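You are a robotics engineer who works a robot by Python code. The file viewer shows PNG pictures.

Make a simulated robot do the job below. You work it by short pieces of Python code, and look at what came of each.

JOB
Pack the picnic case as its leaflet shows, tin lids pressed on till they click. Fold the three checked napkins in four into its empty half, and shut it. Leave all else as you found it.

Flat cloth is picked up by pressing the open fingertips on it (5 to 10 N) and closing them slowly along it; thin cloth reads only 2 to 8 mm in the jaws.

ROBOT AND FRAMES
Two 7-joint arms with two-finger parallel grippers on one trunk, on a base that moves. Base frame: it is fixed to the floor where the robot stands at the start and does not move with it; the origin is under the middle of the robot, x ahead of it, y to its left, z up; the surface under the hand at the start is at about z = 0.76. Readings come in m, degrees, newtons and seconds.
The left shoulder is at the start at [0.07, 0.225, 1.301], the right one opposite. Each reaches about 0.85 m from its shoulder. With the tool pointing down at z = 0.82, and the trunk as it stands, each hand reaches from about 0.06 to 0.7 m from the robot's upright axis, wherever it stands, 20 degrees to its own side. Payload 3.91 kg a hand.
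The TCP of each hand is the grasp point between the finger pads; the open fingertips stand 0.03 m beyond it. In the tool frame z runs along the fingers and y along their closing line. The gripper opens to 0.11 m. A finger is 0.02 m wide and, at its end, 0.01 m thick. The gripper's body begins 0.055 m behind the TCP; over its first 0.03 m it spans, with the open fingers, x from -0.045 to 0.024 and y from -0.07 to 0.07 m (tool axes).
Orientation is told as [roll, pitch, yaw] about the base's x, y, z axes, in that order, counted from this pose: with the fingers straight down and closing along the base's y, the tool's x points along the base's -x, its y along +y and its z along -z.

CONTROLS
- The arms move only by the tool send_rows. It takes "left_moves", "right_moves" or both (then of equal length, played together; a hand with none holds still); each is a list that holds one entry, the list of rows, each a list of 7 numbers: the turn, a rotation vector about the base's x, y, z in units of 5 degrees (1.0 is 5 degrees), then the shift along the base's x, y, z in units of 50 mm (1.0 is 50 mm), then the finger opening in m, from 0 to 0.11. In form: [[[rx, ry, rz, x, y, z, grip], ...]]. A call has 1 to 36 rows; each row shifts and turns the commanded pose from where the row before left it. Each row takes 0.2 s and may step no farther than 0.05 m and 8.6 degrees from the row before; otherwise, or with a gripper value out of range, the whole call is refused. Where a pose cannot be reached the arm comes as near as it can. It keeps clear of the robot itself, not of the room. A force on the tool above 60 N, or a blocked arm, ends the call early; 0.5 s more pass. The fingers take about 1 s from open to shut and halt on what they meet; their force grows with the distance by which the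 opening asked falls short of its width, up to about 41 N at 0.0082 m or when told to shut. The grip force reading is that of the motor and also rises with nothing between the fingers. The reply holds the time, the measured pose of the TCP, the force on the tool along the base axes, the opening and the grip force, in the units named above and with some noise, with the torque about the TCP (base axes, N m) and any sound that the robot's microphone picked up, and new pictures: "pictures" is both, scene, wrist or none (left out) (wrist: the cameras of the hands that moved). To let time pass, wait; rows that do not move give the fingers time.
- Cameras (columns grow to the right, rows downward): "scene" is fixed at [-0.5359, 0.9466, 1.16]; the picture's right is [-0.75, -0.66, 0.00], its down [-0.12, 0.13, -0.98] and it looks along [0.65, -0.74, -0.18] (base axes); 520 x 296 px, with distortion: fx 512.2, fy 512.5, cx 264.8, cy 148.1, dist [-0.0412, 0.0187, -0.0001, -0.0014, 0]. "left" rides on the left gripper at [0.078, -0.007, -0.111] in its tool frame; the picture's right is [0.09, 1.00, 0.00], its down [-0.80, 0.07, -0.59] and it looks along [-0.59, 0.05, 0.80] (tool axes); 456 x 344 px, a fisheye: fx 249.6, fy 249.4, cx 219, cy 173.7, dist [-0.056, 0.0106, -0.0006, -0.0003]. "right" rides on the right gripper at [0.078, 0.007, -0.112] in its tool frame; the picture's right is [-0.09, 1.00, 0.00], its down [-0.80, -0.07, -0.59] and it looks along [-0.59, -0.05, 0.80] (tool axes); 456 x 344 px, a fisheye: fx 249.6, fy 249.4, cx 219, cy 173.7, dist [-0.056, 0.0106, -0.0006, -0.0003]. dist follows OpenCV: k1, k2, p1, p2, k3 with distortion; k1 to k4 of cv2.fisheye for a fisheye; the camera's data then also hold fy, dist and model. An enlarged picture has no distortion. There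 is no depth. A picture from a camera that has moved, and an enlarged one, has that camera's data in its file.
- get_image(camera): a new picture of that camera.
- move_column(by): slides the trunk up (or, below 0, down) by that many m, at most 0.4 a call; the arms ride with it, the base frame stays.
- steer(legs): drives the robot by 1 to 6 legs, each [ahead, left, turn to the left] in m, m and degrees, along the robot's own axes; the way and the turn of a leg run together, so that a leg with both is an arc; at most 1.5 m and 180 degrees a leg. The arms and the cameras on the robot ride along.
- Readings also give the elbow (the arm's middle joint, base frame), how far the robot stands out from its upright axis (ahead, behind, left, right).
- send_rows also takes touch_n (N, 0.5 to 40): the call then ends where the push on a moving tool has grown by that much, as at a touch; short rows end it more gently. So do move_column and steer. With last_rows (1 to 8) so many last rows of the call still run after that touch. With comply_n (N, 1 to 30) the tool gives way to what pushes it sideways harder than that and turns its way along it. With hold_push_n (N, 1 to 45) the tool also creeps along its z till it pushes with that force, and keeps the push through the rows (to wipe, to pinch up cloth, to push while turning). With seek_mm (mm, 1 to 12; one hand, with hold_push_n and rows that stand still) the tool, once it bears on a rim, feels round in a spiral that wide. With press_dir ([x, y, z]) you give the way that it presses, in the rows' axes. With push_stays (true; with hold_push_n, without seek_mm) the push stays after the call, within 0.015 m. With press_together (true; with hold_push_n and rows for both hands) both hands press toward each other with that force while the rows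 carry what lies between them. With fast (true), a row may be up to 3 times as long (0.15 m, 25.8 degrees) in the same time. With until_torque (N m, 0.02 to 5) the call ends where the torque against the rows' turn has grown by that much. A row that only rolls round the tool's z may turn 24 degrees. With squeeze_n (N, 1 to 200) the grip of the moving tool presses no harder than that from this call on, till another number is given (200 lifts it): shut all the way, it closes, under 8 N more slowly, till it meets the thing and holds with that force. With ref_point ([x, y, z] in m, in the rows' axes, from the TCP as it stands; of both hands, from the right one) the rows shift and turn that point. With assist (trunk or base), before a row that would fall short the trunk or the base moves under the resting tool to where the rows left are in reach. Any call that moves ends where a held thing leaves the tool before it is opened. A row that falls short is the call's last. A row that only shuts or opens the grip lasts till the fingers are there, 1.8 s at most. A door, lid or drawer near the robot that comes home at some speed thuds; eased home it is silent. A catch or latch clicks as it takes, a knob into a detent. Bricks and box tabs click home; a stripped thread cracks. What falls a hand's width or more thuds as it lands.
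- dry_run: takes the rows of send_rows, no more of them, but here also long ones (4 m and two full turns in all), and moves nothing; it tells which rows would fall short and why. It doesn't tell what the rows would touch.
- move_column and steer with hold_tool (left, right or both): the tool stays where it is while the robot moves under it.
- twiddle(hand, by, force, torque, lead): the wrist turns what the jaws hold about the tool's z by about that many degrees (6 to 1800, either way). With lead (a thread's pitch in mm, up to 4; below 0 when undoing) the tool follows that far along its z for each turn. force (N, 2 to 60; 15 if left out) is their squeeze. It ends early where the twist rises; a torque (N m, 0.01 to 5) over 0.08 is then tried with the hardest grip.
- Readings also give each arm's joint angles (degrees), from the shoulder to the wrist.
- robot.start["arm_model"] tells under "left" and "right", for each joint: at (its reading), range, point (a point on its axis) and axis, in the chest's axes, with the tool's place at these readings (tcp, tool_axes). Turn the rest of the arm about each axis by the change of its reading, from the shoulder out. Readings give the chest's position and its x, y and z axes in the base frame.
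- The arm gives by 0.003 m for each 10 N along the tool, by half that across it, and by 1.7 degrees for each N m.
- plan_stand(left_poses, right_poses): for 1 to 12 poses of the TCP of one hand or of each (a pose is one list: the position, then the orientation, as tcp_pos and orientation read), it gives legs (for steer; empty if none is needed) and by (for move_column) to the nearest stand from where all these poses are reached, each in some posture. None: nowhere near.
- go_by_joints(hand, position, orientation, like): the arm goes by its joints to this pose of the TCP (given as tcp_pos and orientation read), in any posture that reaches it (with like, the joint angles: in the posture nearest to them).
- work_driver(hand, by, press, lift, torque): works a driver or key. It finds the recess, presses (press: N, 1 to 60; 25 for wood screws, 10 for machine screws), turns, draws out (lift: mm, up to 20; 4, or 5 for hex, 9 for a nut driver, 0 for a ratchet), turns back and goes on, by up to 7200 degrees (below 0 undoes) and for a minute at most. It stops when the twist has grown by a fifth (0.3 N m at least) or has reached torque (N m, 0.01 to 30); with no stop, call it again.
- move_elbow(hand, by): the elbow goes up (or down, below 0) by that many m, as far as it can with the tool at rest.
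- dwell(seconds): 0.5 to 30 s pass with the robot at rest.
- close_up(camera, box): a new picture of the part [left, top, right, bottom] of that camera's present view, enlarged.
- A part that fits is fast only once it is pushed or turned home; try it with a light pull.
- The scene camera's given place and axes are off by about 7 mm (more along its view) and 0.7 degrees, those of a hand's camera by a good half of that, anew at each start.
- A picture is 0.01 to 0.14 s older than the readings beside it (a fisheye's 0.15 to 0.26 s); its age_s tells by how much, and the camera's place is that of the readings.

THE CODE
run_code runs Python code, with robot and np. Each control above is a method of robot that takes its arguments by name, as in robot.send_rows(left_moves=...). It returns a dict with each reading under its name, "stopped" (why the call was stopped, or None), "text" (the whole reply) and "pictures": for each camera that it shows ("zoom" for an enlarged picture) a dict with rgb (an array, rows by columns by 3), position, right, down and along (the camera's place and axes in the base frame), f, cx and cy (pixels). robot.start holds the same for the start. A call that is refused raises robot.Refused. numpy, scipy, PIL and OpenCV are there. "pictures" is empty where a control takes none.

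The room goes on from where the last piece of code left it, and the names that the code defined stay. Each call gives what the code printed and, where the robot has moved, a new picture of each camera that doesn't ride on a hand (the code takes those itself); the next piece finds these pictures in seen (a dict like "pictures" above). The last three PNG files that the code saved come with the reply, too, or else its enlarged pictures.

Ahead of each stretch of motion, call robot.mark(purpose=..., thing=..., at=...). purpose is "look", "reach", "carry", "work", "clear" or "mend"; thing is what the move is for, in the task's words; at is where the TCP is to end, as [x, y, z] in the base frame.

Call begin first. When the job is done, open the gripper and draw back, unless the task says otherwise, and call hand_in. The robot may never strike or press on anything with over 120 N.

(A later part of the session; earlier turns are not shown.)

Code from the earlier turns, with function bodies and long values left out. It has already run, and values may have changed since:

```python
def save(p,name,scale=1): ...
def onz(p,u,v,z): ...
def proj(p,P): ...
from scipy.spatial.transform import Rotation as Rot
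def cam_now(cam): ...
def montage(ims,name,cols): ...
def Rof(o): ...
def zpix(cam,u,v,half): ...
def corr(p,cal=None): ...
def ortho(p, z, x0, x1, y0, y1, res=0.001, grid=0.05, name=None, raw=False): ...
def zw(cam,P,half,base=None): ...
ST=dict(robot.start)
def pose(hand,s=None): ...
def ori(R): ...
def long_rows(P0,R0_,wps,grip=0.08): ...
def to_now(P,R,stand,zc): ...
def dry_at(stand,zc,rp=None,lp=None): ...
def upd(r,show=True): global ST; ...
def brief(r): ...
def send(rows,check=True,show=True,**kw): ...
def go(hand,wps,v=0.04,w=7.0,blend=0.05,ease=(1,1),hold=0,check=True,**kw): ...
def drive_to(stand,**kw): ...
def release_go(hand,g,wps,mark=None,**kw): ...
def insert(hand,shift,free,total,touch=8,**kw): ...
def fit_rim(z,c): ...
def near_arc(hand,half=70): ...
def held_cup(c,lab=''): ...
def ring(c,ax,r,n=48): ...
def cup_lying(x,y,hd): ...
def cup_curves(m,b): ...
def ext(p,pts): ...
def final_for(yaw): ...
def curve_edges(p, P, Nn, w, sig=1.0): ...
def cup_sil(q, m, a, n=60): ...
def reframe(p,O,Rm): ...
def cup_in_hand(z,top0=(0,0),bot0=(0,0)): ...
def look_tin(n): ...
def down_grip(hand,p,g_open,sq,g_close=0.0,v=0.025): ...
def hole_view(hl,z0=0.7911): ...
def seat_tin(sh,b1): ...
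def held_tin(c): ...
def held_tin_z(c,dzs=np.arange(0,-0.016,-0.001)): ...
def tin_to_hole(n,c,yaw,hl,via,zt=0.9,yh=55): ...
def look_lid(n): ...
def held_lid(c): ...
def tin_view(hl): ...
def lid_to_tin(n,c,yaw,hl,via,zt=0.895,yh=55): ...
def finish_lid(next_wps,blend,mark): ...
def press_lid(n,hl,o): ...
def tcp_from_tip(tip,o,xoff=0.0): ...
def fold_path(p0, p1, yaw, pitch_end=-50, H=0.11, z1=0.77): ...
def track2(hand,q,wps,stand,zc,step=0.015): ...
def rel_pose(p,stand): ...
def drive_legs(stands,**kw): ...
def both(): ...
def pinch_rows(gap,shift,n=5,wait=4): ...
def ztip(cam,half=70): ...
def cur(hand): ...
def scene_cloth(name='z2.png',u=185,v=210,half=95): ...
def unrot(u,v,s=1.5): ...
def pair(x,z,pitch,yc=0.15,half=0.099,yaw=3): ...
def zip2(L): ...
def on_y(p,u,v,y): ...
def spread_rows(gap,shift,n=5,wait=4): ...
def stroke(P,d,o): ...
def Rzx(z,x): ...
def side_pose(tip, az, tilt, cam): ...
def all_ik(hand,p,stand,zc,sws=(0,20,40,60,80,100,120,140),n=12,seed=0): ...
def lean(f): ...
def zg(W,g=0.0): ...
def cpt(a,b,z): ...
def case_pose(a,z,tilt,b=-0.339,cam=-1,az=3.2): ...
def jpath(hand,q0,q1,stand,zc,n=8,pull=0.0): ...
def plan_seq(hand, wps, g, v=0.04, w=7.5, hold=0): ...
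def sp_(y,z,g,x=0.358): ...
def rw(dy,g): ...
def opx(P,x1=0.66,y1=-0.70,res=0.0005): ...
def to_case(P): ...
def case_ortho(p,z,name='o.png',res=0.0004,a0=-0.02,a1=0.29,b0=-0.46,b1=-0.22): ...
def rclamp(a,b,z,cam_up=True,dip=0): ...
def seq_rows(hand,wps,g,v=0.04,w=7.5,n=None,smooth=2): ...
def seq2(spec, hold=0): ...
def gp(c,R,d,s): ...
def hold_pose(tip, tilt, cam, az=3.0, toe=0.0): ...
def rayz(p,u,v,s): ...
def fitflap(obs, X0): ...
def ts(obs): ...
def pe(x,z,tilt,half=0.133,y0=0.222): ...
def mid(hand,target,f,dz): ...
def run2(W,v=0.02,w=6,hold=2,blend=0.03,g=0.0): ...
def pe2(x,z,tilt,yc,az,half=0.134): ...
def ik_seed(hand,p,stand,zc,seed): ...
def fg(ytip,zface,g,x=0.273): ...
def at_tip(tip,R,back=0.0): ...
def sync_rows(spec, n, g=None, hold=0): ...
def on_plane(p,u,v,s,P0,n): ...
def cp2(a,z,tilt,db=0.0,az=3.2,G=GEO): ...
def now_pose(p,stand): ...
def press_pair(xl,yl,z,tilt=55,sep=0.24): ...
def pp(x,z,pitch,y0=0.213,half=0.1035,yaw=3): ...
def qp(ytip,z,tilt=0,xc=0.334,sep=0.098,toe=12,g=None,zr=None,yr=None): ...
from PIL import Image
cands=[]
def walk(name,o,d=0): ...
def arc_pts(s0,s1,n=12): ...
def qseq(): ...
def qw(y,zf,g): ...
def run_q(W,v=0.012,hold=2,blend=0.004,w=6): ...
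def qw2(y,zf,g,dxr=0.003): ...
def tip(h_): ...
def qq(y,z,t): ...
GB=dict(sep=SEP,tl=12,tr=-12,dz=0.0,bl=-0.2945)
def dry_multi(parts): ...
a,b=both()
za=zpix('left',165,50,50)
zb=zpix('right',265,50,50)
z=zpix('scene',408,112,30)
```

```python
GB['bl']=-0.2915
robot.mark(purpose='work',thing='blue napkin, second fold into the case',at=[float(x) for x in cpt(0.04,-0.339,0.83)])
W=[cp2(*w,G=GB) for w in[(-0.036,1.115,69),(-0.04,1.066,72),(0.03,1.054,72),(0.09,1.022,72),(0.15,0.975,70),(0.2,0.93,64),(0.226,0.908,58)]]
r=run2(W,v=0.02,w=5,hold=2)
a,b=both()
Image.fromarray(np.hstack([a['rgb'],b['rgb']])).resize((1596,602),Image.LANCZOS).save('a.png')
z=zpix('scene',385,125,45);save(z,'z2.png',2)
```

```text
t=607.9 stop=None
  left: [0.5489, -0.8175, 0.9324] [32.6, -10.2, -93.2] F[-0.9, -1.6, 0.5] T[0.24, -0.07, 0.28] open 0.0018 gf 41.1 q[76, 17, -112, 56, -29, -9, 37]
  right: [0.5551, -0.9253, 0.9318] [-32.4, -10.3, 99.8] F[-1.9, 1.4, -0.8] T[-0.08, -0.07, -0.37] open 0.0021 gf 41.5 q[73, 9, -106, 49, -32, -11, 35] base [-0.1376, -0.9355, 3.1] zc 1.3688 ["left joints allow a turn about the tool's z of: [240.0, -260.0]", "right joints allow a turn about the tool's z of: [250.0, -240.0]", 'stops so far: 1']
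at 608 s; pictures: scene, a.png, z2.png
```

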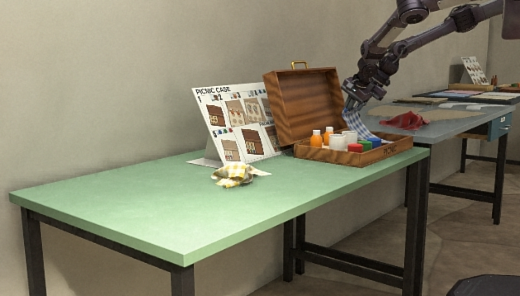

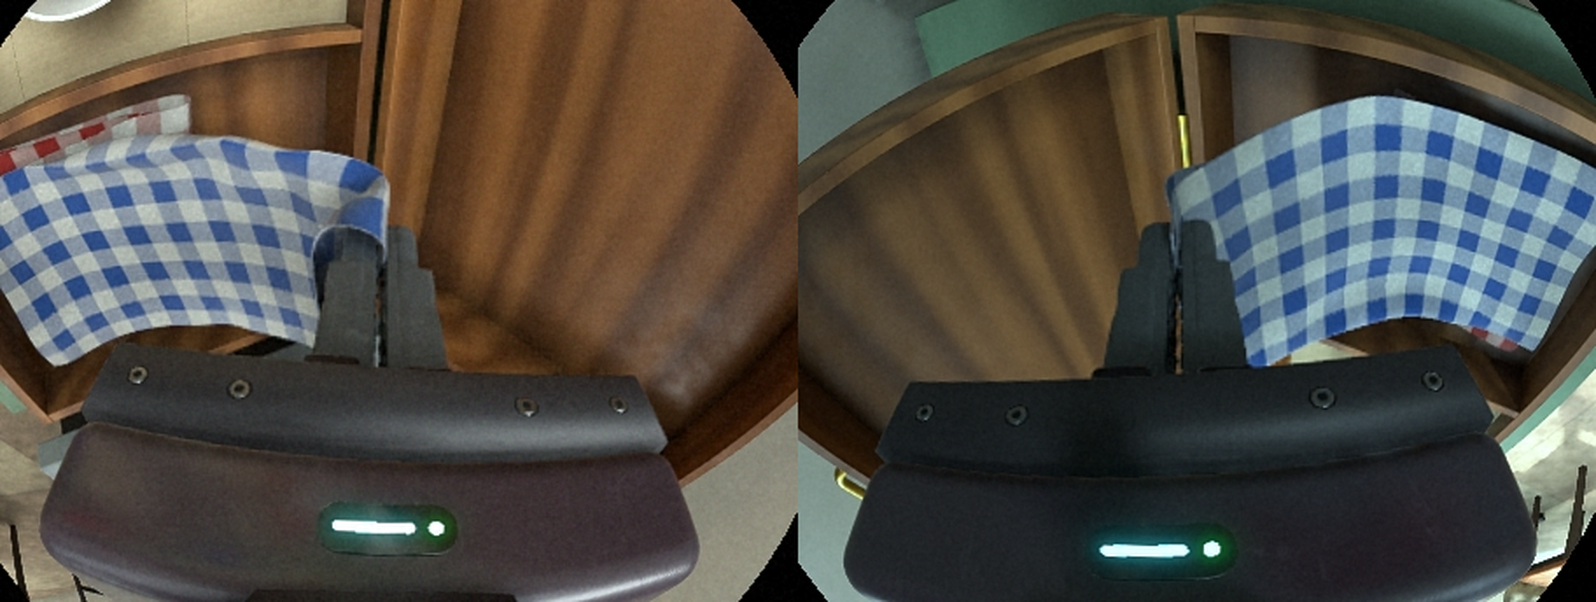

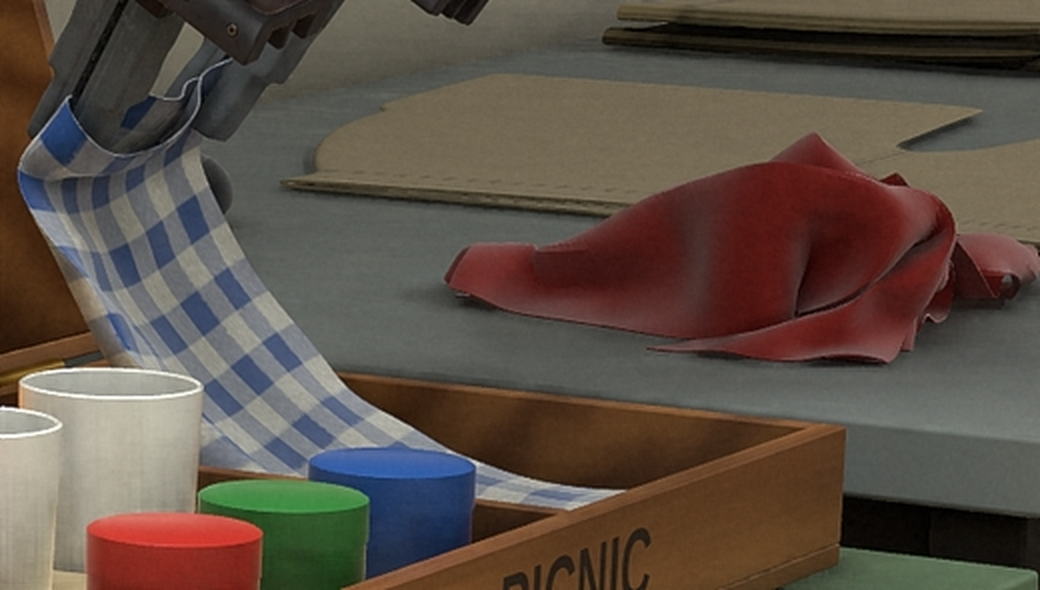

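```python
A4,B4=a,b
i1=case_ortho(A4,0.783,None,res=0.0005,a0=-0.02,a1=0.2);i2=case_ortho(B4,0.783,None,res=0.0005,a0=-0.02,a1=0.2)
montage([i1.resize((i1.width*3//2,i1.height*3//2)),i2.resize((i2.width*3//2,i2.height*3//2))],'o.png',2)
for zz in(0.778,0.788): print(to_case(onz(corr(A4),55/1.75,364/1.75,zz)),to_case(onz(corr(B4),(1536-798)/1.75,350/1.75,zz)))
```

```text
[ 0.03  -0.423  0.778] [ 0.018 -0.277  0.778]
[ 0.036 -0.413  0.788] [ 0.024 -0.286  0.788]
at 608 s; pictures: o.png
```

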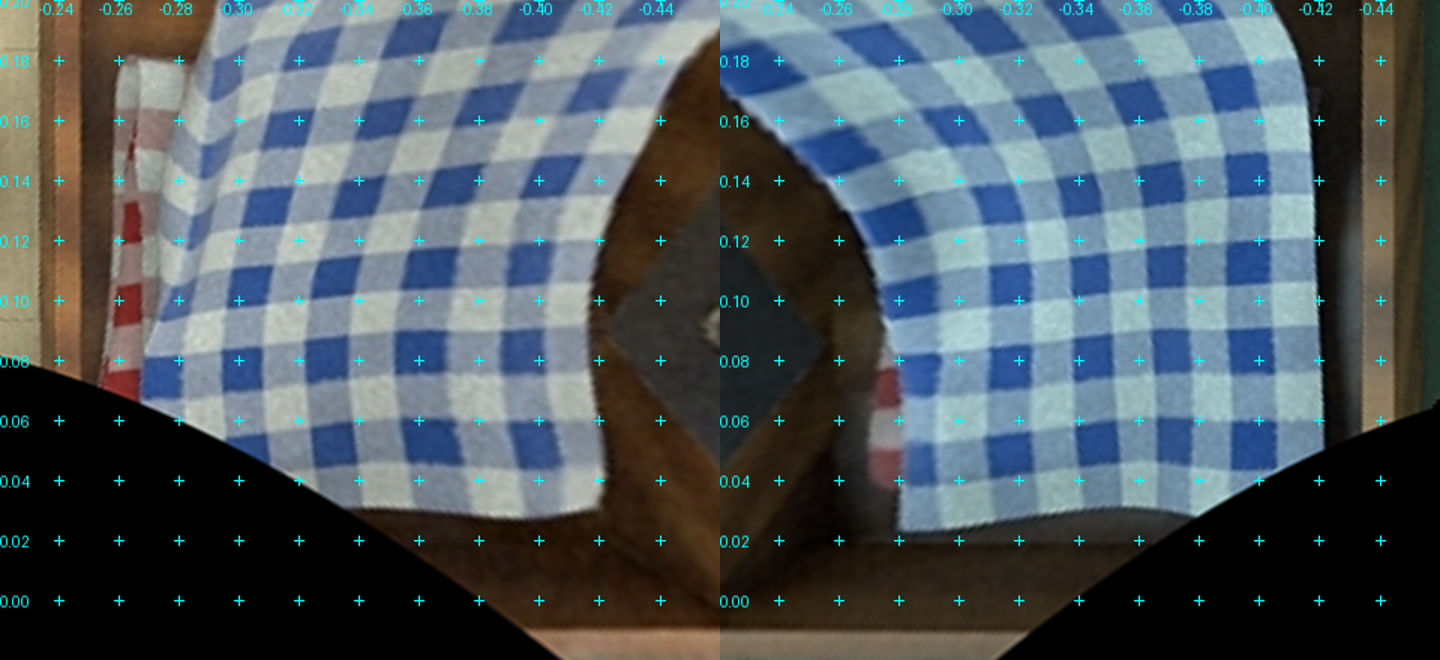

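```python
W=[cp2(a_,z_,t_,db=d_,G=GB) for a_,z_,t_,d_ in[(0.208,0.881,52,-0.003),(0.15,0.875,48,-0.007),(0.094,0.848,50,-0.008),(0.059,0.814,54,-0.008),(0.051,0.801,54,-0.008)]]
r=run2(W,v=0.014,w=4,hold=2)
a,b=both()
Image.fromarray(np.hstack([a['rgb'],b['rgb']])).resize((1596,602),Image.LANCZOS).save('a.png')
z=zpix('scene',385,135,35);save(z,'z2.png',2)
```

```text
t=612.1 stop=None
  left: [0.3725, -0.8356, 0.8247] [36.5, -9.4, -93.9] F[-0.1, -0.1, 0.0] T[0.12, -0.12, 0.09] open 0.0018 gf 41.2 q[64, 26, -123, 82, -6, -35, 34]
  right: [0.3788, -0.942, 0.8248] [-36.7, -9.6, 100.1] F[-1.4, 0.8, 1.7] T[-0.01, 0.04, -0.23] open 0.0021 gf 40.5 q[62, 22, -119, 79, -9, -37, 35] base [-0.1376, -0.9355, 3.1] zc 1.3682 ["left joints allow a turn about the tool's z of: [230.0, -260.0]", "right joints allow a turn about the tool's z of: [250.0, -240.0]", 'stops so far: 1']
at 612 s; pictures: scene, a.png, z2.png
```

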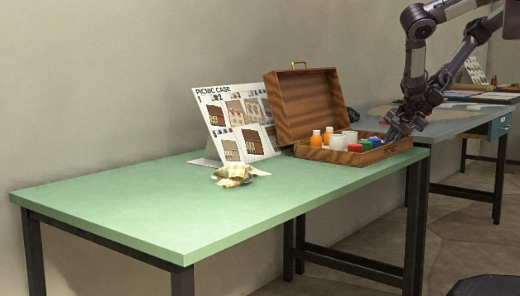

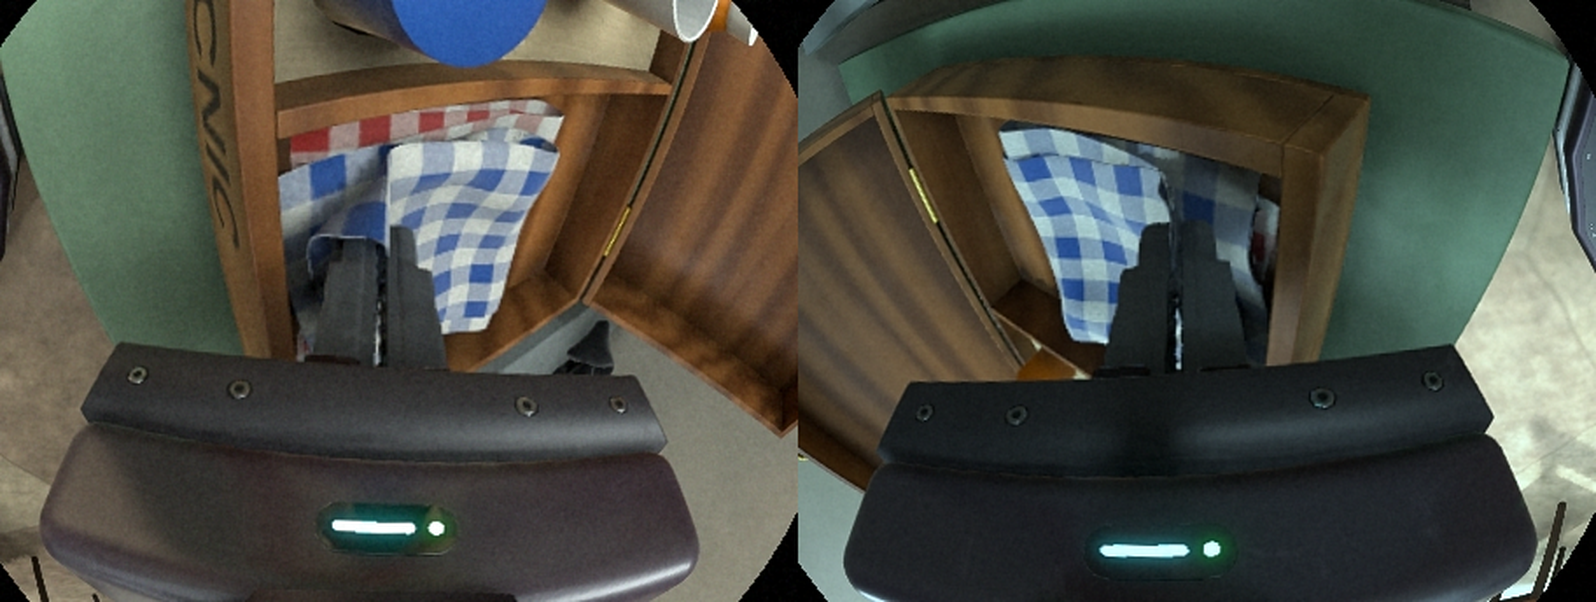

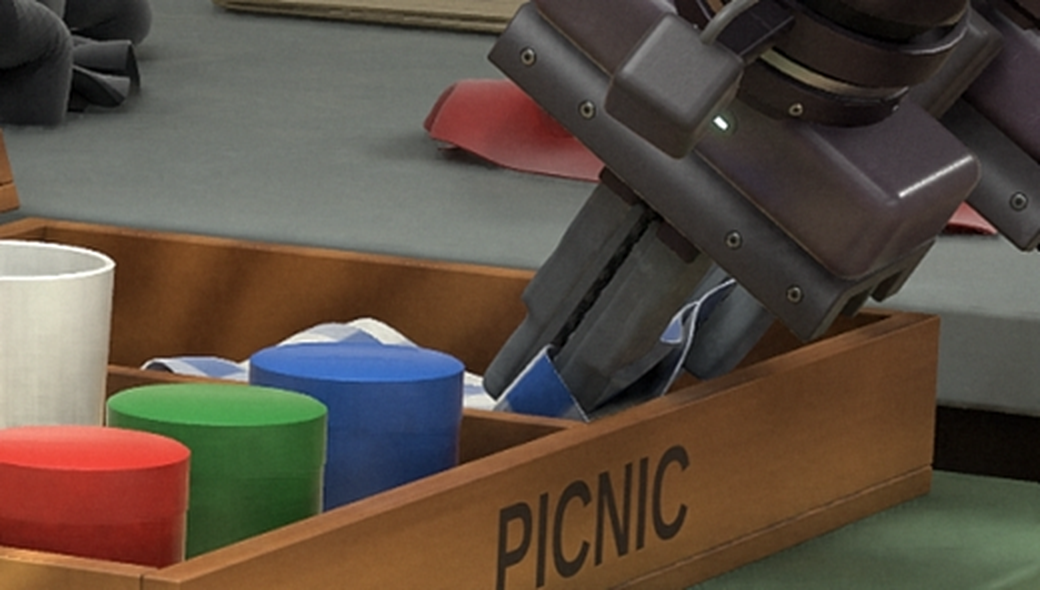

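```python
i1=case_ortho(a,0.795,None,res=0.0005,a0=-0.02,a1=0.24);i2=case_ortho(b,0.795,None,res=0.0005,a0=-0.02,a1=0.24)
montage([i1.resize((i1.width*3//2,i1.height*3//2)),i2.resize((i2.width*3//2,i2.height*3//2))],'o.png',2)
robot.mark(purpose='clear',thing='blue napkin',at=[float(x) for x in cpt(0.02,-0.347,0.93)])
r=send({'left':[[0,0,0,0,0,0,0.013]]*2,'right':[[0,0,0,0,0,0,0.013]]*2},check=False)
W=[cp2(a_,z_,t_,db=-0.008,G=GB) for a_,z_,t_ in[(0.033,0.826,54),(0.026,0.85,56),(0.02,0.905,62)]]
r=run2(W,v=0.012,w=4,hold=1,blend=0.01,g=0.013)
a,b=both()
Image.fromarray(np.hstack([a['rgb'],b['rgb']])).resize((1596,602),Image.LANCZOS).save('a.png')
i1=case_ortho(a,0.795,None,res=0.0005,a0=-0.02,a1=0.24);i2=case_ortho(b,0.795,None,res=0.0005,a0=-0.02,a1=0.24)
montage([i1.resize((i1.width*3//2,i1.height*3//2)),i2.resize((i2.width*3//2,i2.height*3//2))],'o2.png',2)
```

```text
t=613.1 stop=None
  left: [0.3721, -0.8354, 0.8249] [36.5, -9.4, -93.9] F[0.0, -0.2, 0.3] T[0.09, -0.08, 0.11] open 0.0127 gf 0.1 q[64, 26, -123, 82, -6, -35, 34]
  right: [0.3788, -0.9422, 0.8251] [-36.6, -9.7, 100.1] F[-2.1, 1.3, 2.1] T[-0.02, -0.05, -0.23] open 0.0133 gf 0.0 q[62, 22, -119, 79, -9, -37, 35] base [-0.1376, -0.9355, 3.1] zc 1.3682 ["left joints allow a turn about the tool's z of: [230.0, -260.0]", "right joints allow a turn about the tool's z of: [250.0, -240.0]", 'stops so far: 1']
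t=615.9 stop=None
  left: [0.3454, -0.8363, 0.931] [28.6, -10.9, -92.5] F[-0.1, -1.0, 0.1] T[0.23, -0.06, 0.02] open 0.0127 gf 0.0 q[75, 37, -113, 103, -32, -35, 47]
  right: [0.3504, -0.9435, 0.9309] [-28.8, -10.4, 98.8] F[-0.8, 0.4, -0.5] T[-0.04, 0.01, -0.34] open 0.0133 gf 0.0 q[69, 31, -105, 100, -37, -40, 48] base [-0.1376, -0.9355, 3.1] zc 1.3688 ["left joints allow a turn about the tool's z of: [240.0, -260.0]", "right joints allow a turn about the tool's z of: [260.0, -250.0]", 'stops so far: 1']
at 616 s; pictures: scene, o.png, a.png, o2.png
```

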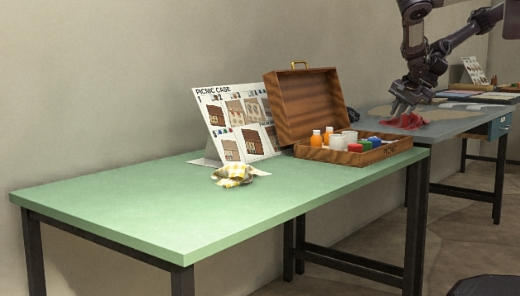

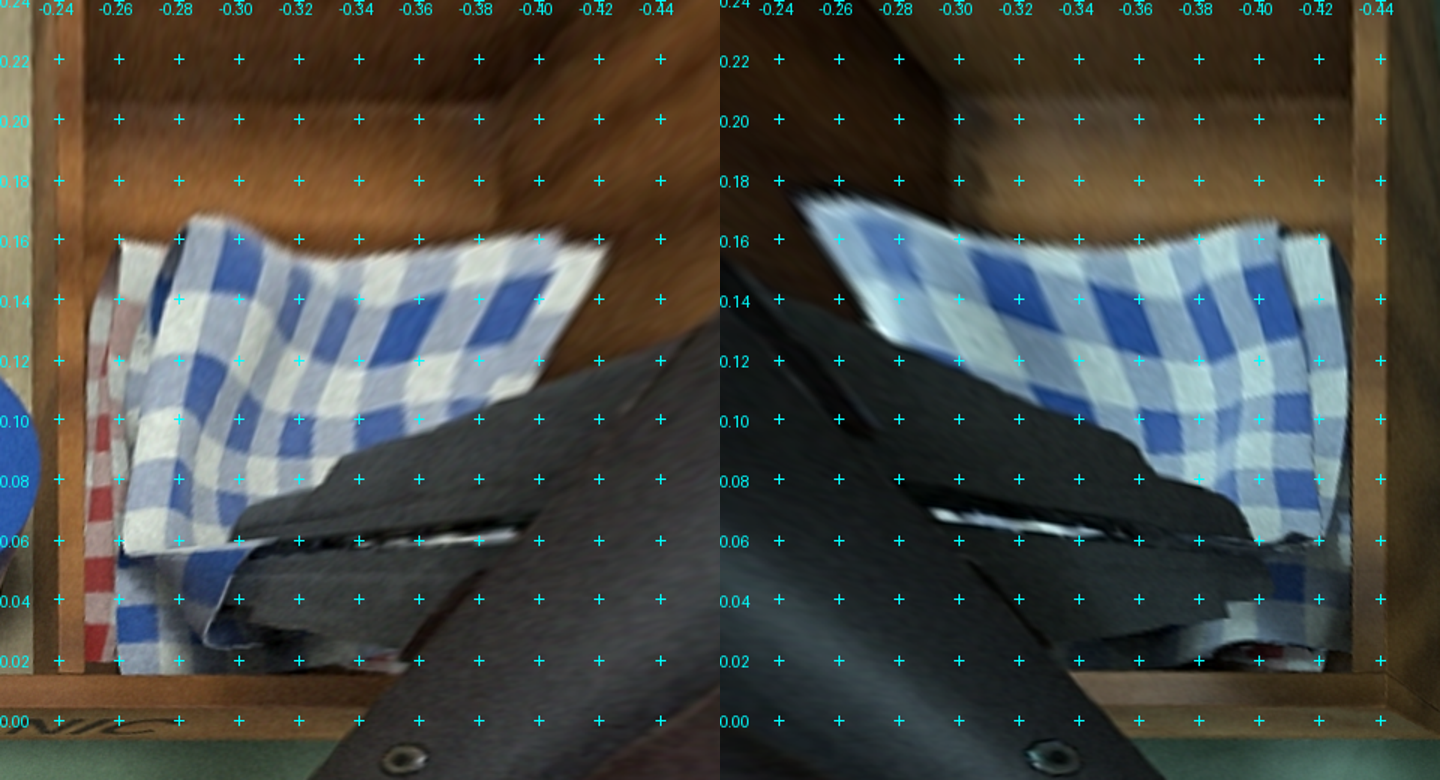

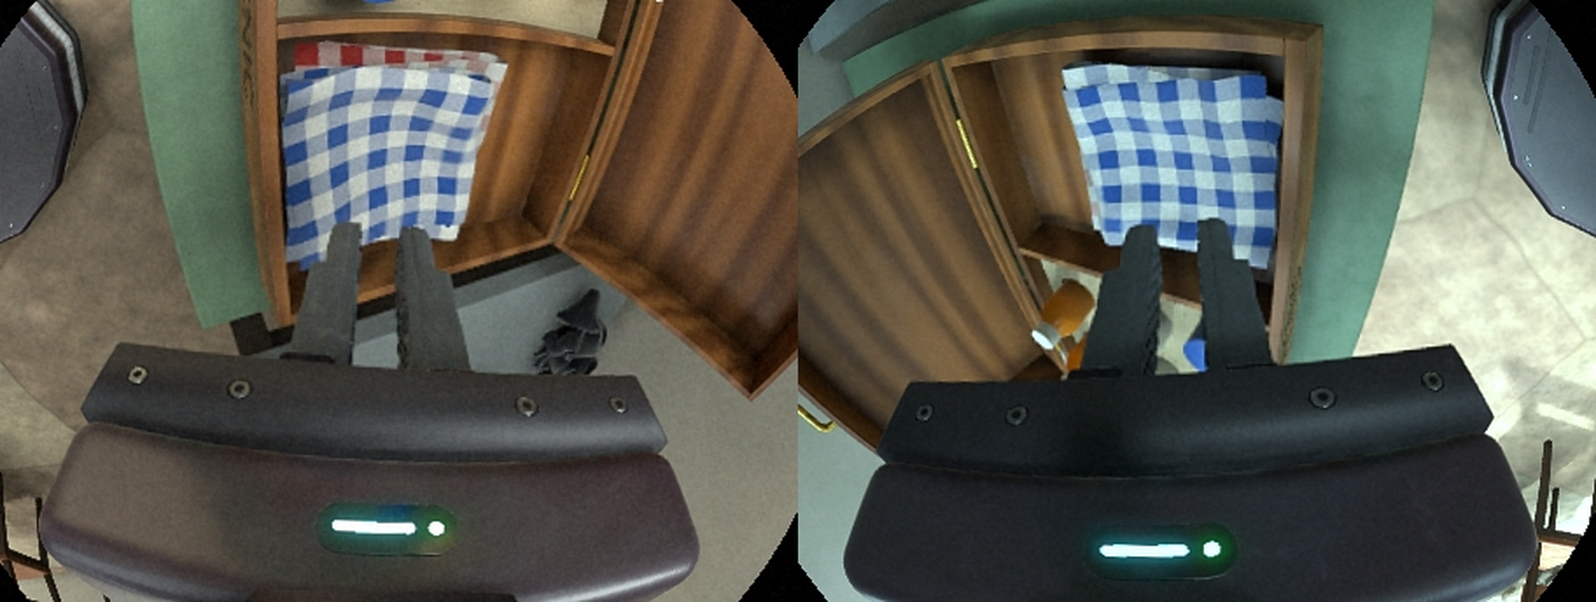

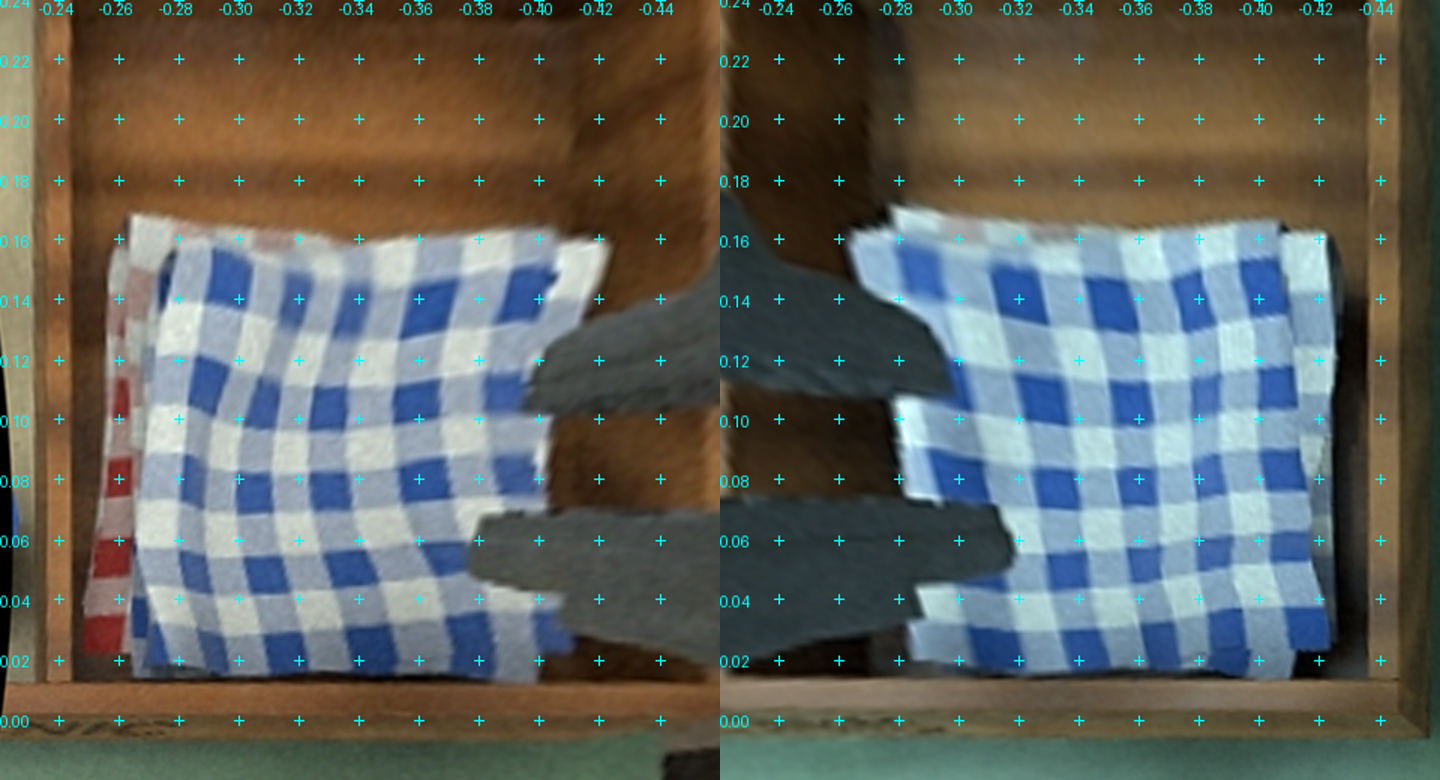

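```python
za=zpix('left',195,95,75);zb=zpix('right',225,95,75)
Image.fromarray(np.hstack([za['rgb'],zb['rgb']])).resize((1596,798),Image.LANCZOS).save('a.png')
z=zpix('scene',238,175,40);save(z,'z2.png',2);ZY=z
# stored views of the yellow napkin
hits=[];seenid=set()
for n,p in cands:
    if id(p) in seenid or 'cam' not in p: continue
    seenid.add(id(p))
    P=np.array([[0.53,-0.25,0.76]])
    if ((P-p['position'])@p['along'])[0]<0.05: continue
    u,v=proj(p,P)[0];H,W_=p['rgb'].shape[:2]
    if 20<u<W_-20 and 20<v<H*0.6: hits.append((np.linalg.norm(P-p['position'])/p['f'],n,p))
hits.sort(key=lambda t:t[0]);print([(round(s*1000,2),n) for s,n,p in hits[:8]])
ims=[ortho(p,0.761,0.44,0.68,-0.34,-0.04,res=0.0005,grid=0.02) for s,n,p in hits[:2]]
montage(ims,'o.png',2)
```

```text
[(np.float64(0.54), 'SZ[tinB]'), (np.float64(0.8), 'zr2'), (np.float64(0.81), 'za'), (np.float64(0.87), 'YL1'), (np.float64(1.0), 's_b'), (np.float64(1.01), 'YR2'), (np.float64(1.18), 'z'), (np.float64(1.18), 'zN2')]
at 616 s; pictures: a.png, z2.png, o.png
```

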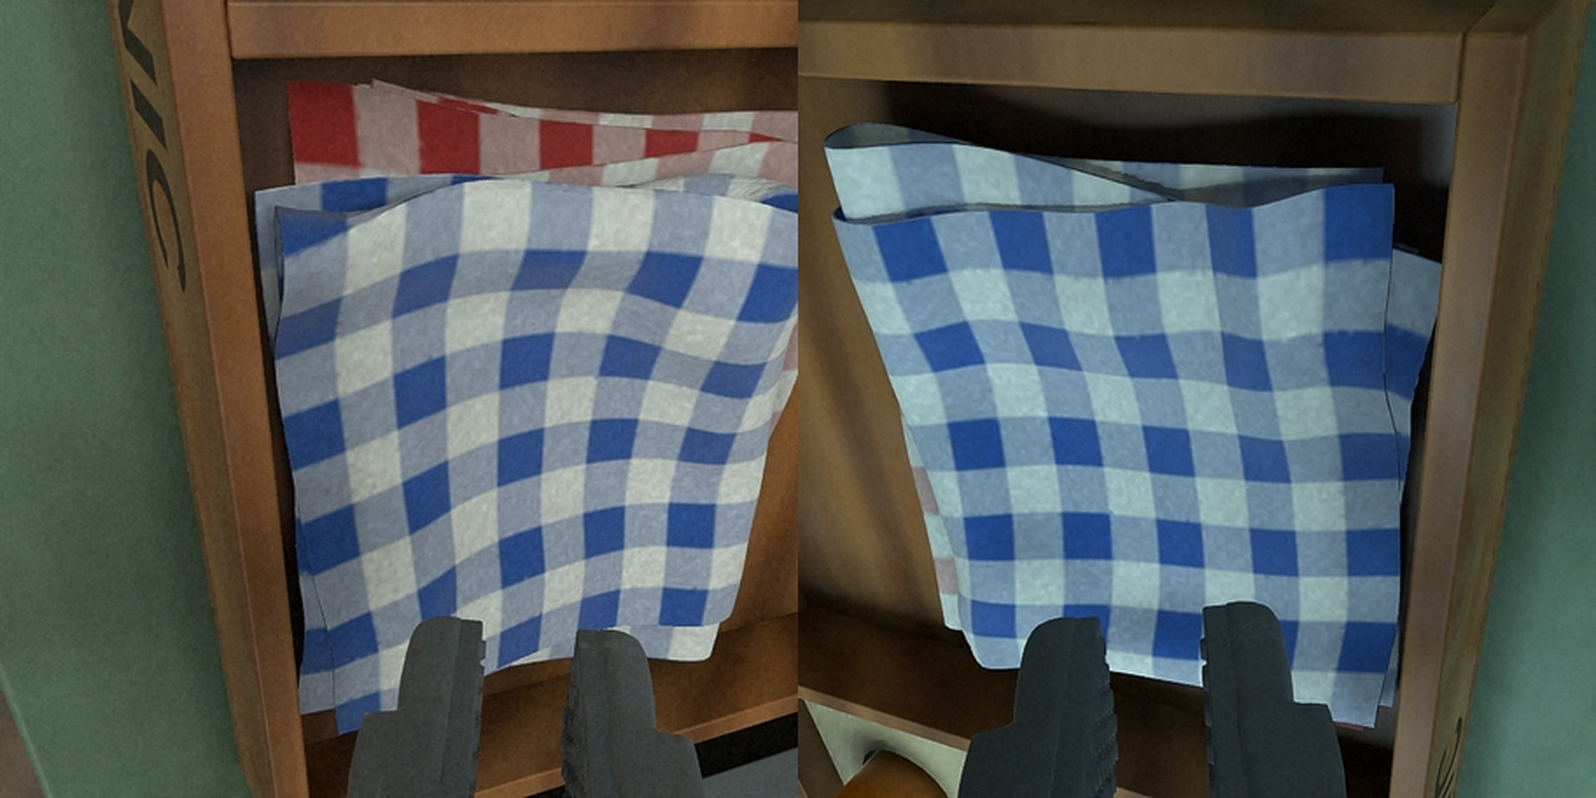

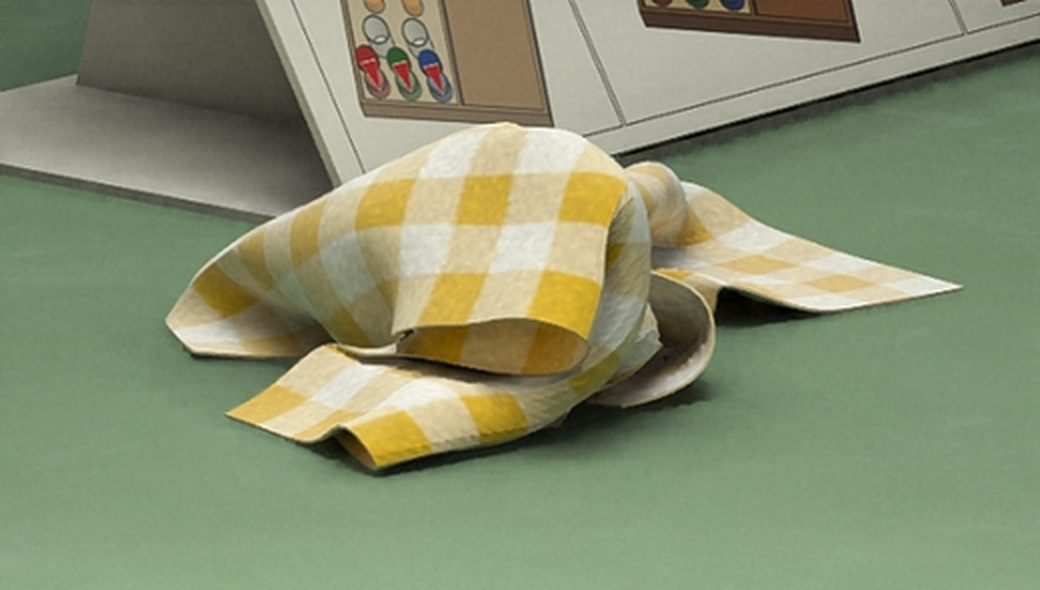

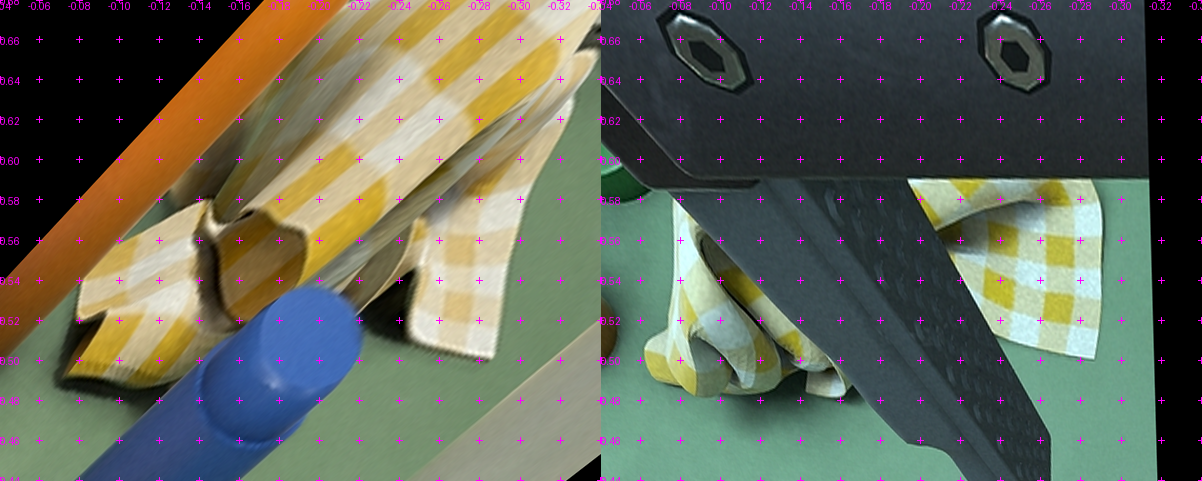

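```python
YS=(-0.01,-0.14,3);zc=ST['chest position'][2]
Wc=np.array([0.501,-0.287]);yawW=-9
e1=Rot.from_euler('z',yawW,degrees=True).apply([0,1,0])[:2];e2=np.array([e1[1],-e1[0]])
cW=Wc+0.027*e1+0.012*e2;print(cW)
PRE=[cW[0]-0.03,cW[1],0.955,0,-6,yawW];PIN=[cW[0],cW[1],0.785,0,0,yawW]
LP=hold_pose([0.40,0.16,0.99],72,1,toe=15)
for zc_ in(zc,1.33,1.29):
    print(zc_,dry_at(YS,zc_,[PRE,PIN,[cW[0]-0.03,cW[1]+0.04,1.0,0,-10,0],[0.46,-0.19,1.23+zc_-zc,0,-25,0]],[LP])['text'])
    print(track2('right',np.array(ST['right_joint angles']),[PRE,PIN],YS,zc_))
```

```text
[ 0.5171 -0.2622]
1.3688 right hand would fall short: row 4 (row 4: joint 5, 7 at its end (1 is at the shoulder); short by 0.093 m and 6.0 degrees; another posture of the arm reaches the last pose; with assist the robot looks for a place from which the rows are in reach)
(array([ 51.2759,  14.56  , -80.6062,  40.2211, -59.0455, -21.5143,
       118.4286]), 0, 3, (1, np.int64(5)), 15)
1.33 right hand would fall short: row 4 (row 4: joint 5, 7 at its end (1 is at the shoulder); short by 0.083 m and 7.0 degrees; another posture of the arm reaches the last pose; with assist the robot looks for a place from which the rows are in reach)
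(array([ 58.2006,  19.5777, -90.201 ,  52.1419, -62.3942, -16.1516,
       130.5784]), 0, 3, (1, np.int64(5)), 20)
1.29 right hand would fall short: row 4 (row 4: joint 5, 7 at its end (1 is at the shoulder); short by 0.069 m and 7.0 degrees; another posture of the arm reaches the last pose; with assist the robot looks for a place from which the rows are in reach)
(array([ 65.8416,  23.0798, -97.7079,  61.8535, -64.34  , -11.261 ,
       139.6735]), 0, 3, (1, np.int64(5)), 23)
at 616 s; pictures: scene
```

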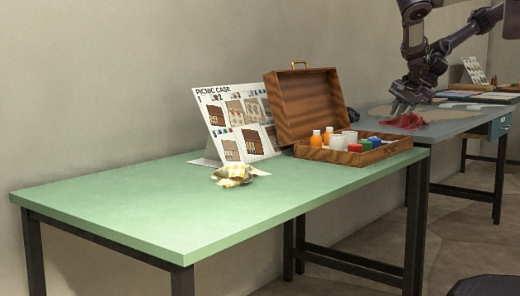

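```python
zc=1.3688
def holdR(rel_xy,ztip,tilt,yaw,stand):
    # right hand pinch orientation (camera toward robot at yaw 0), leaned forward by 90-tilt, then yawed about its own axis
    hd=stand[2];Rs=Rot.from_euler('z',hd,degrees=True).as_matrix()
    R=Rs@Rot.from_euler('y',-(90-tilt),degrees=True).as_matrix()@Rof([0,0,yaw])
    tipp=np.array([stand[0],stand[1],0])+Rs@[rel_xy[0],rel_xy[1],ztip]
    return list(tipp-R[:,2]*0.03)+list(ori(R))
for tilt in(80,65,50):
  for yaw in(-45,0,45,90):
    H=holdR((0.47,-0.08),1.18,tilt,yaw,YS)
    Hm=holdR((0.49,-0.11),0.95,85,0,YS)
    kw={'right_moves':[long_rows(*pose('right'),[to_now(p[:3],Rof(p[3:]),YS,z_) for p,z_ in((PRE,zc),(PIN,zc),(Hm,zc),(H,1.44))])],'left_moves':[long_rows(*pose('left'),[to_now(LP[:3],Rof(LP[3:]),YS,zc)]*4)]}
    print(tilt,yaw,robot.dry_run(**kw)['text'][:130])
```

```text
80 -45 right hand would fall short: row 4 (row 4: joint 6 at its end (1 is at the shoulder); short by 0.066 m and 18.0 degrees; another p
80 0 every row is in reach
80 45 every row is in reach
80 90 every row is in reach
65 -45 every row is in reach
65 0 every row is in reach
65 45 every row is in reach
65 90 every row is in reach
50 -45 every row is in reach
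50 0 every row is in reach
50 45 every row is in reach
50 90 every row is in reach
at 616 s; pictures: scene
```

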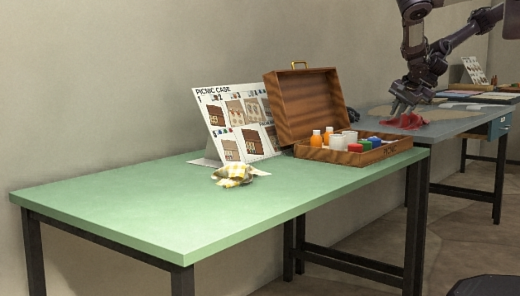

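```python
robot.mark(purpose='reach',thing='yellow napkin, free corner',at=[float(cW[0]),float(cW[1]),0.7925])
tr_=now_pose(PRE,YS);tl_=now_pose(LP,YS)
rows=seq2({'right':([mid('right',tr_,0.35,0.02),tr_],0.04,0.04,8),'left':([mid('left',tl_,0.35,0.02),tl_],0.036,0.04,8)})
r=send(rows)
r=drive_to(YS)
b=cam_now('right');b['cam']='right';YB=b
z=zw('right',np.array([[0.525,-0.25,0.765]]),60,b);z['cam']='right';save(z,'a.png',2);YBZ=z
ortho(z,0.761,0.47,0.60,-0.32,-0.18,res=0.0002,grid=0.01,name='o.png')
```

```text
t=620.2 stop=None
  left: [0.2625, -0.6282, 1.0177] [18.7, -14.1, -91.6] F[1.1, -0.5, -0.7] T[0.06, 0.09, 0.04] open 0.0359 gf 0.0 q[90, 84, -113, 122, -46, -9, 29]
  right: [0.361, -1.0564, 0.9544] [0.0, -6.0, -8.9] F[-0.9, -0.2, 0.9] T[0.08, 0.0, -0.17] open 0.0393 gf 0.0 q[68, 35, -87, 89, -76, -24, 153] base [-0.1376, -0.9355, 3.1] zc 1.3687 ["left joints allow a turn about the tool's z of: [200.0, -140.0]", "right joints allow a turn about the tool's z of: [20.0, -350.0]", 'stops so far: 1']
t=625.4 stop=None
  left: [0.3822, 0.1541, 1.0175] [18.7, -14.1, -91.2] F[0.9, -1.5, -0.1] T[0.08, 0.02, 0.12] open 0.0359 gf 0.0 q[90, 84, -113, 122, -46, -9, 29]
  right: [0.484, -0.2729, 0.955] [-0.1, -6.0, -8.4] F[-0.3, 0.6, 2.6] T[-0.1, 0.18, -0.17] open 0.0393 gf 0.1 q[68, 35, -87, 89, -77, -24, 153] base [-0.0166, -0.1581, 3.8] zc 1.3687 ['stops so far: 1']
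at 625 s; pictures: scene, a.png, o.png
```

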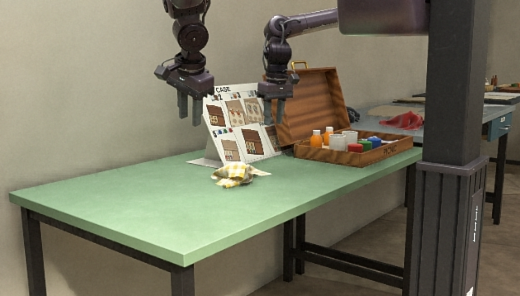

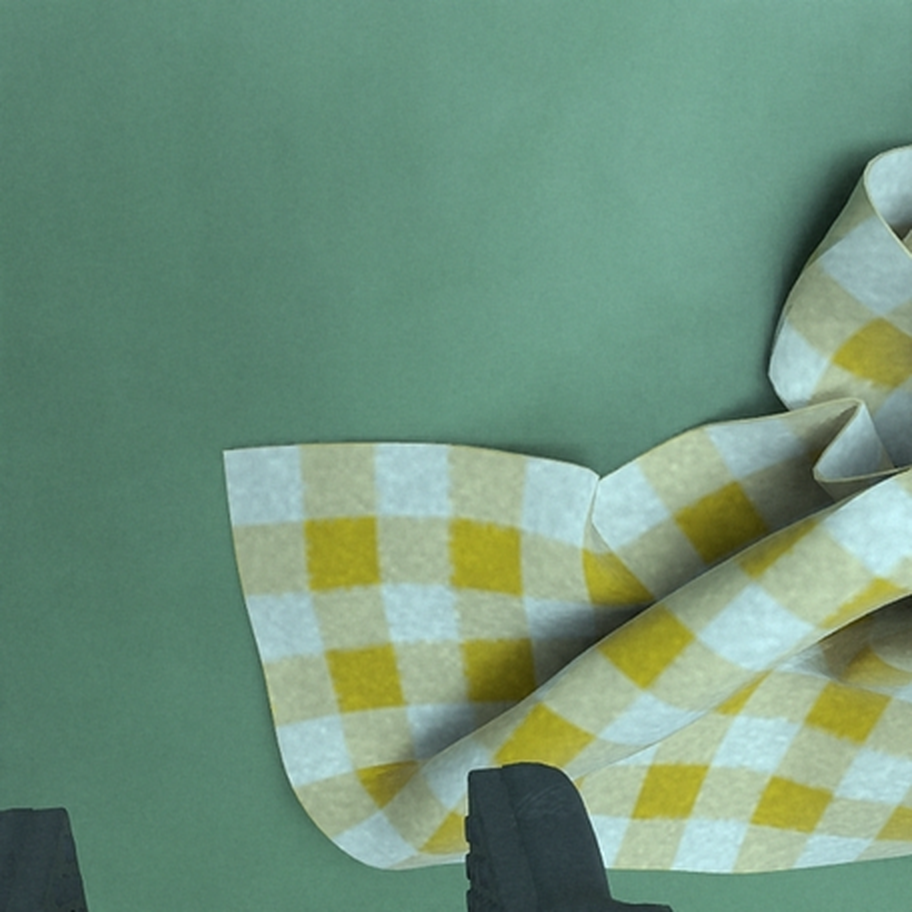

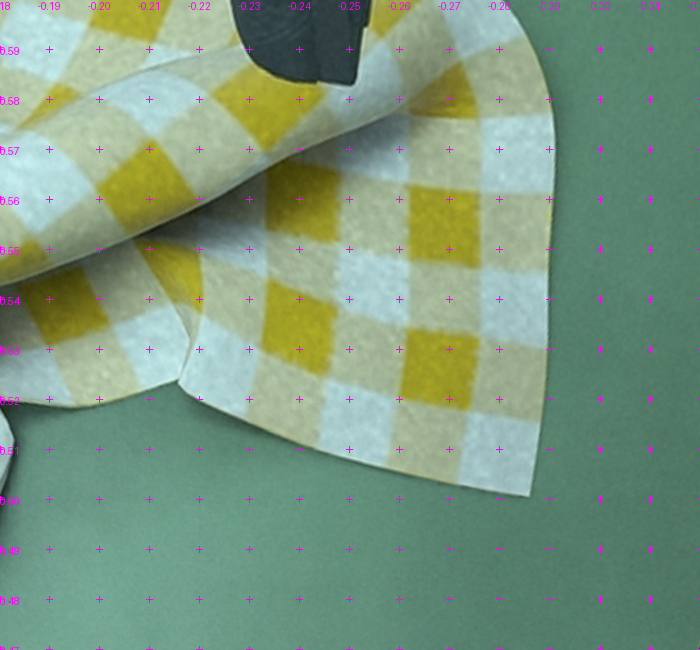

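```python
import linecache
Wc=np.array([0.5007,-0.286]);yawW=-12
e1=Rot.from_euler('z',yawW,degrees=True).apply([0,1,0])[:2];e2=np.array([e1[1],-e1[0]])
cW=Wc+0.027*e1+0.012*e2
r=go('right',[[cW[0],cW[1],0.83,0,-2,yawW,0.04],[cW[0],cW[1],0.7925,0,-2,yawW,0.04]],v=0.028,blend=0.02)
a=[Image.fromarray(ztip('right',70)['rgb'])]
robot.mark(purpose='work',thing='yellow napkin, pinch its corner',at=[float(cW[0]+0.019*e1[0]),float(cW[1]+0.019*e1[1]),0.791])
r=send({'right':pinch_rows(0.04,0.019*e1)},check=False,hold_push_n=7)
a+=[Image.fromarray(ztip('right',70)['rgb'])]
montage([i.resize((760,760)) for i in a],'m.png',2)
```

```text
t=627.5 stop=None
  left: [0.3821, 0.1536, 1.0178] [18.7, -14.1, -91.2] F[1.2, -1.8, -0.1] T[0.12, 0.09, 0.15] open 0.0359 gf 0.0 q[90, 84, -113, 122, -46, -9, 29]
  right: [0.5177, -0.263, 0.7921] [0.3, -2.0, -11.9] F[-1.6, -1.3, 1.6] T[0.21, -0.24, -0.2] open 0.0393 gf 0.1 q[57, 15, -94, 46, -56, -15, 133] base [-0.0166, -0.1581, 3.8] zc 1.3687 ["right joints allow a turn about the tool's z of: [160.0, -340.0]", 'stops so far: 1']
t=629.8 stop=None
  left: [0.382, 0.1539, 1.0176] [18.7, -14.1, -91.2] F[1.7, -1.6, -0.5] T[0.17, 0.16, 0.17] open 0.0359 gf 0.1 q[90, 83, -113, 121, -46, -9, 29]
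  right: [0.5228, -0.2448, 0.7916] [-0.1, -2.0, -11.9] F[0.0, -2.4, 6.9] T[0.08, 0.24, -0.15] open 0.0021 gf 19.2 q[57, 11, -94, 41, -57, -15, 132] base [-0.0166, -0.1581, 3.8] zc 1.3687 ["right joints allow a turn about the tool's z of: [160.0, -340.0]", 'stops so far: 1']
at 630 s; pictures: scene, m.png
```

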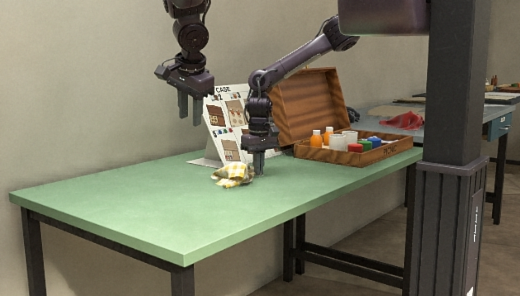

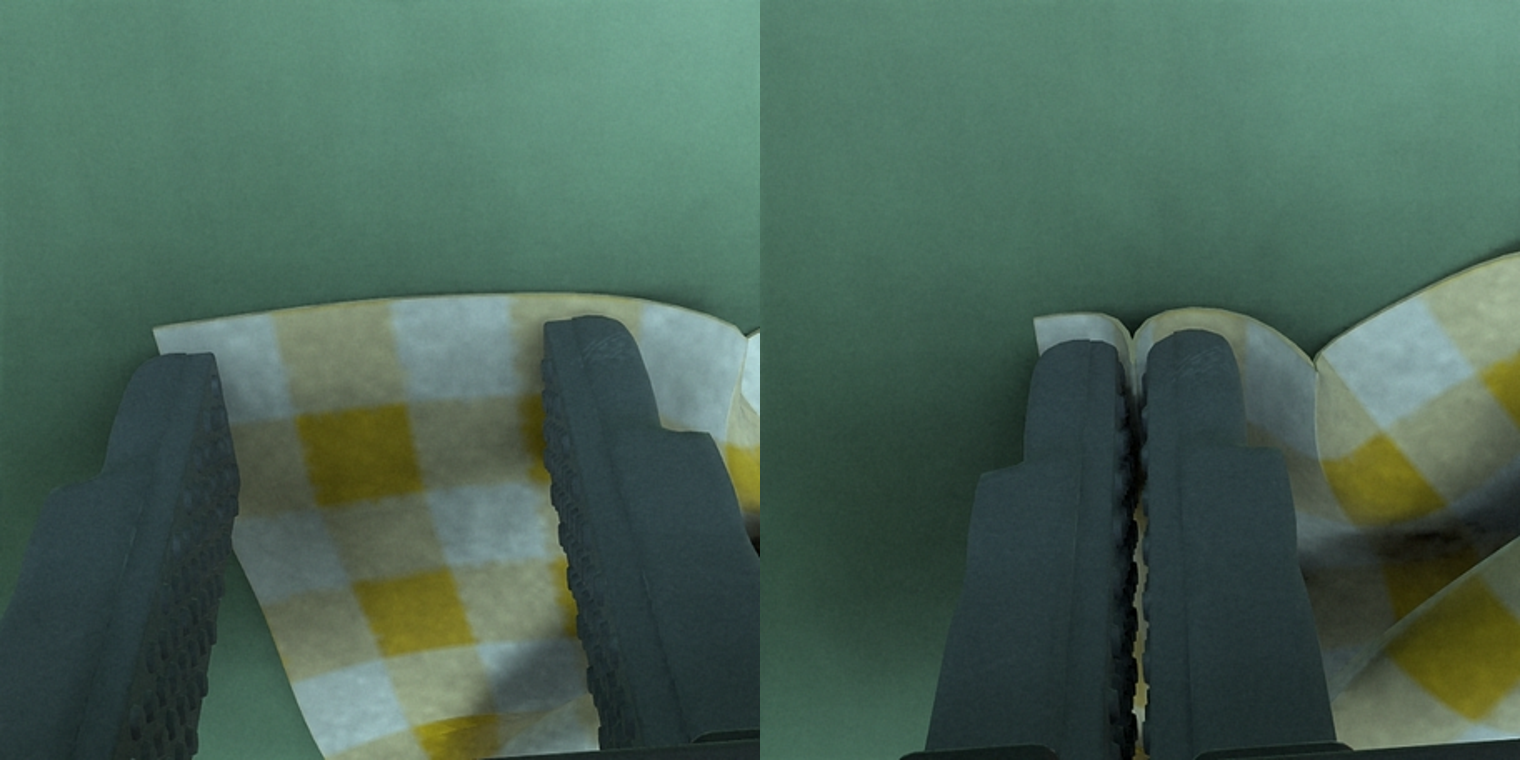

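```python
robot.mark(purpose='carry',thing='yellow napkin, lift it to hang',at=[0.45,-0.21,1.22])
r=upd(robot.move_column(by=0.068))
SN=tuple(ST['robot x, y, heading'])
Hm=holdR((0.51,-0.09),0.98,84,-8,SN);H=holdR((0.47,-0.07),1.195,72,0,SN)
r=go('right',[Hm+[0.0],H+[0.0]],v=0.03,w=6,hold=3)
a,b=both()
Image.fromarray(np.hstack([a['rgb'],b['rgb']])).resize((1596,602),Image.LANCZOS).save('a.png')
z=zpix('scene',262,100,95);save(z,'z2.png',2)
```

```text
t=631.2 stop=None
  left: [0.3829, 0.1542, 1.0855] [18.7, -14.1, -91.2] F[0.3, -0.6, 0.3] T[0.04, -0.05, 0.09] open 0.0359 gf 0.2 q[89, 84, -112, 122, -46, -9, 29]
  right: [0.5227, -0.2435, 0.8571] [0.1, -2.0, -11.9] F[-1.8, 0.7, 1.0] T[-0.14, -0.29, -0.24] open 0.0021 gf 19.3 q[57, 11, -94, 41, -57, -15, 132] base [-0.0166, -0.1581, 3.8] zc 1.4363 ['stops so far: 1']
Traceback (most recent call last):
  File "code237", line 5, in <module>
    r=go('right',[Hm+[0.0],H+[0.0]],v=0.03,w=6,hold=3)
  File "code21", line 87, in go
    return send(plan({hand:wps},v,w,blend,ease,hold=hold),check,**kw)
  File "code21", line 79, in send
    raise RuntimeError('DRY: '+d['text'])
RuntimeError: DRY: right hand would fall short: row 14 (row 14: joint 5, 7 at its end (1 is at the shoulder); short by 0.01 m and 1.0 degrees; another posture of the arm reaches the last pose; with assist the robot looks for a place from which the rows are in reach)
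at 631 s; pictures: scene
```

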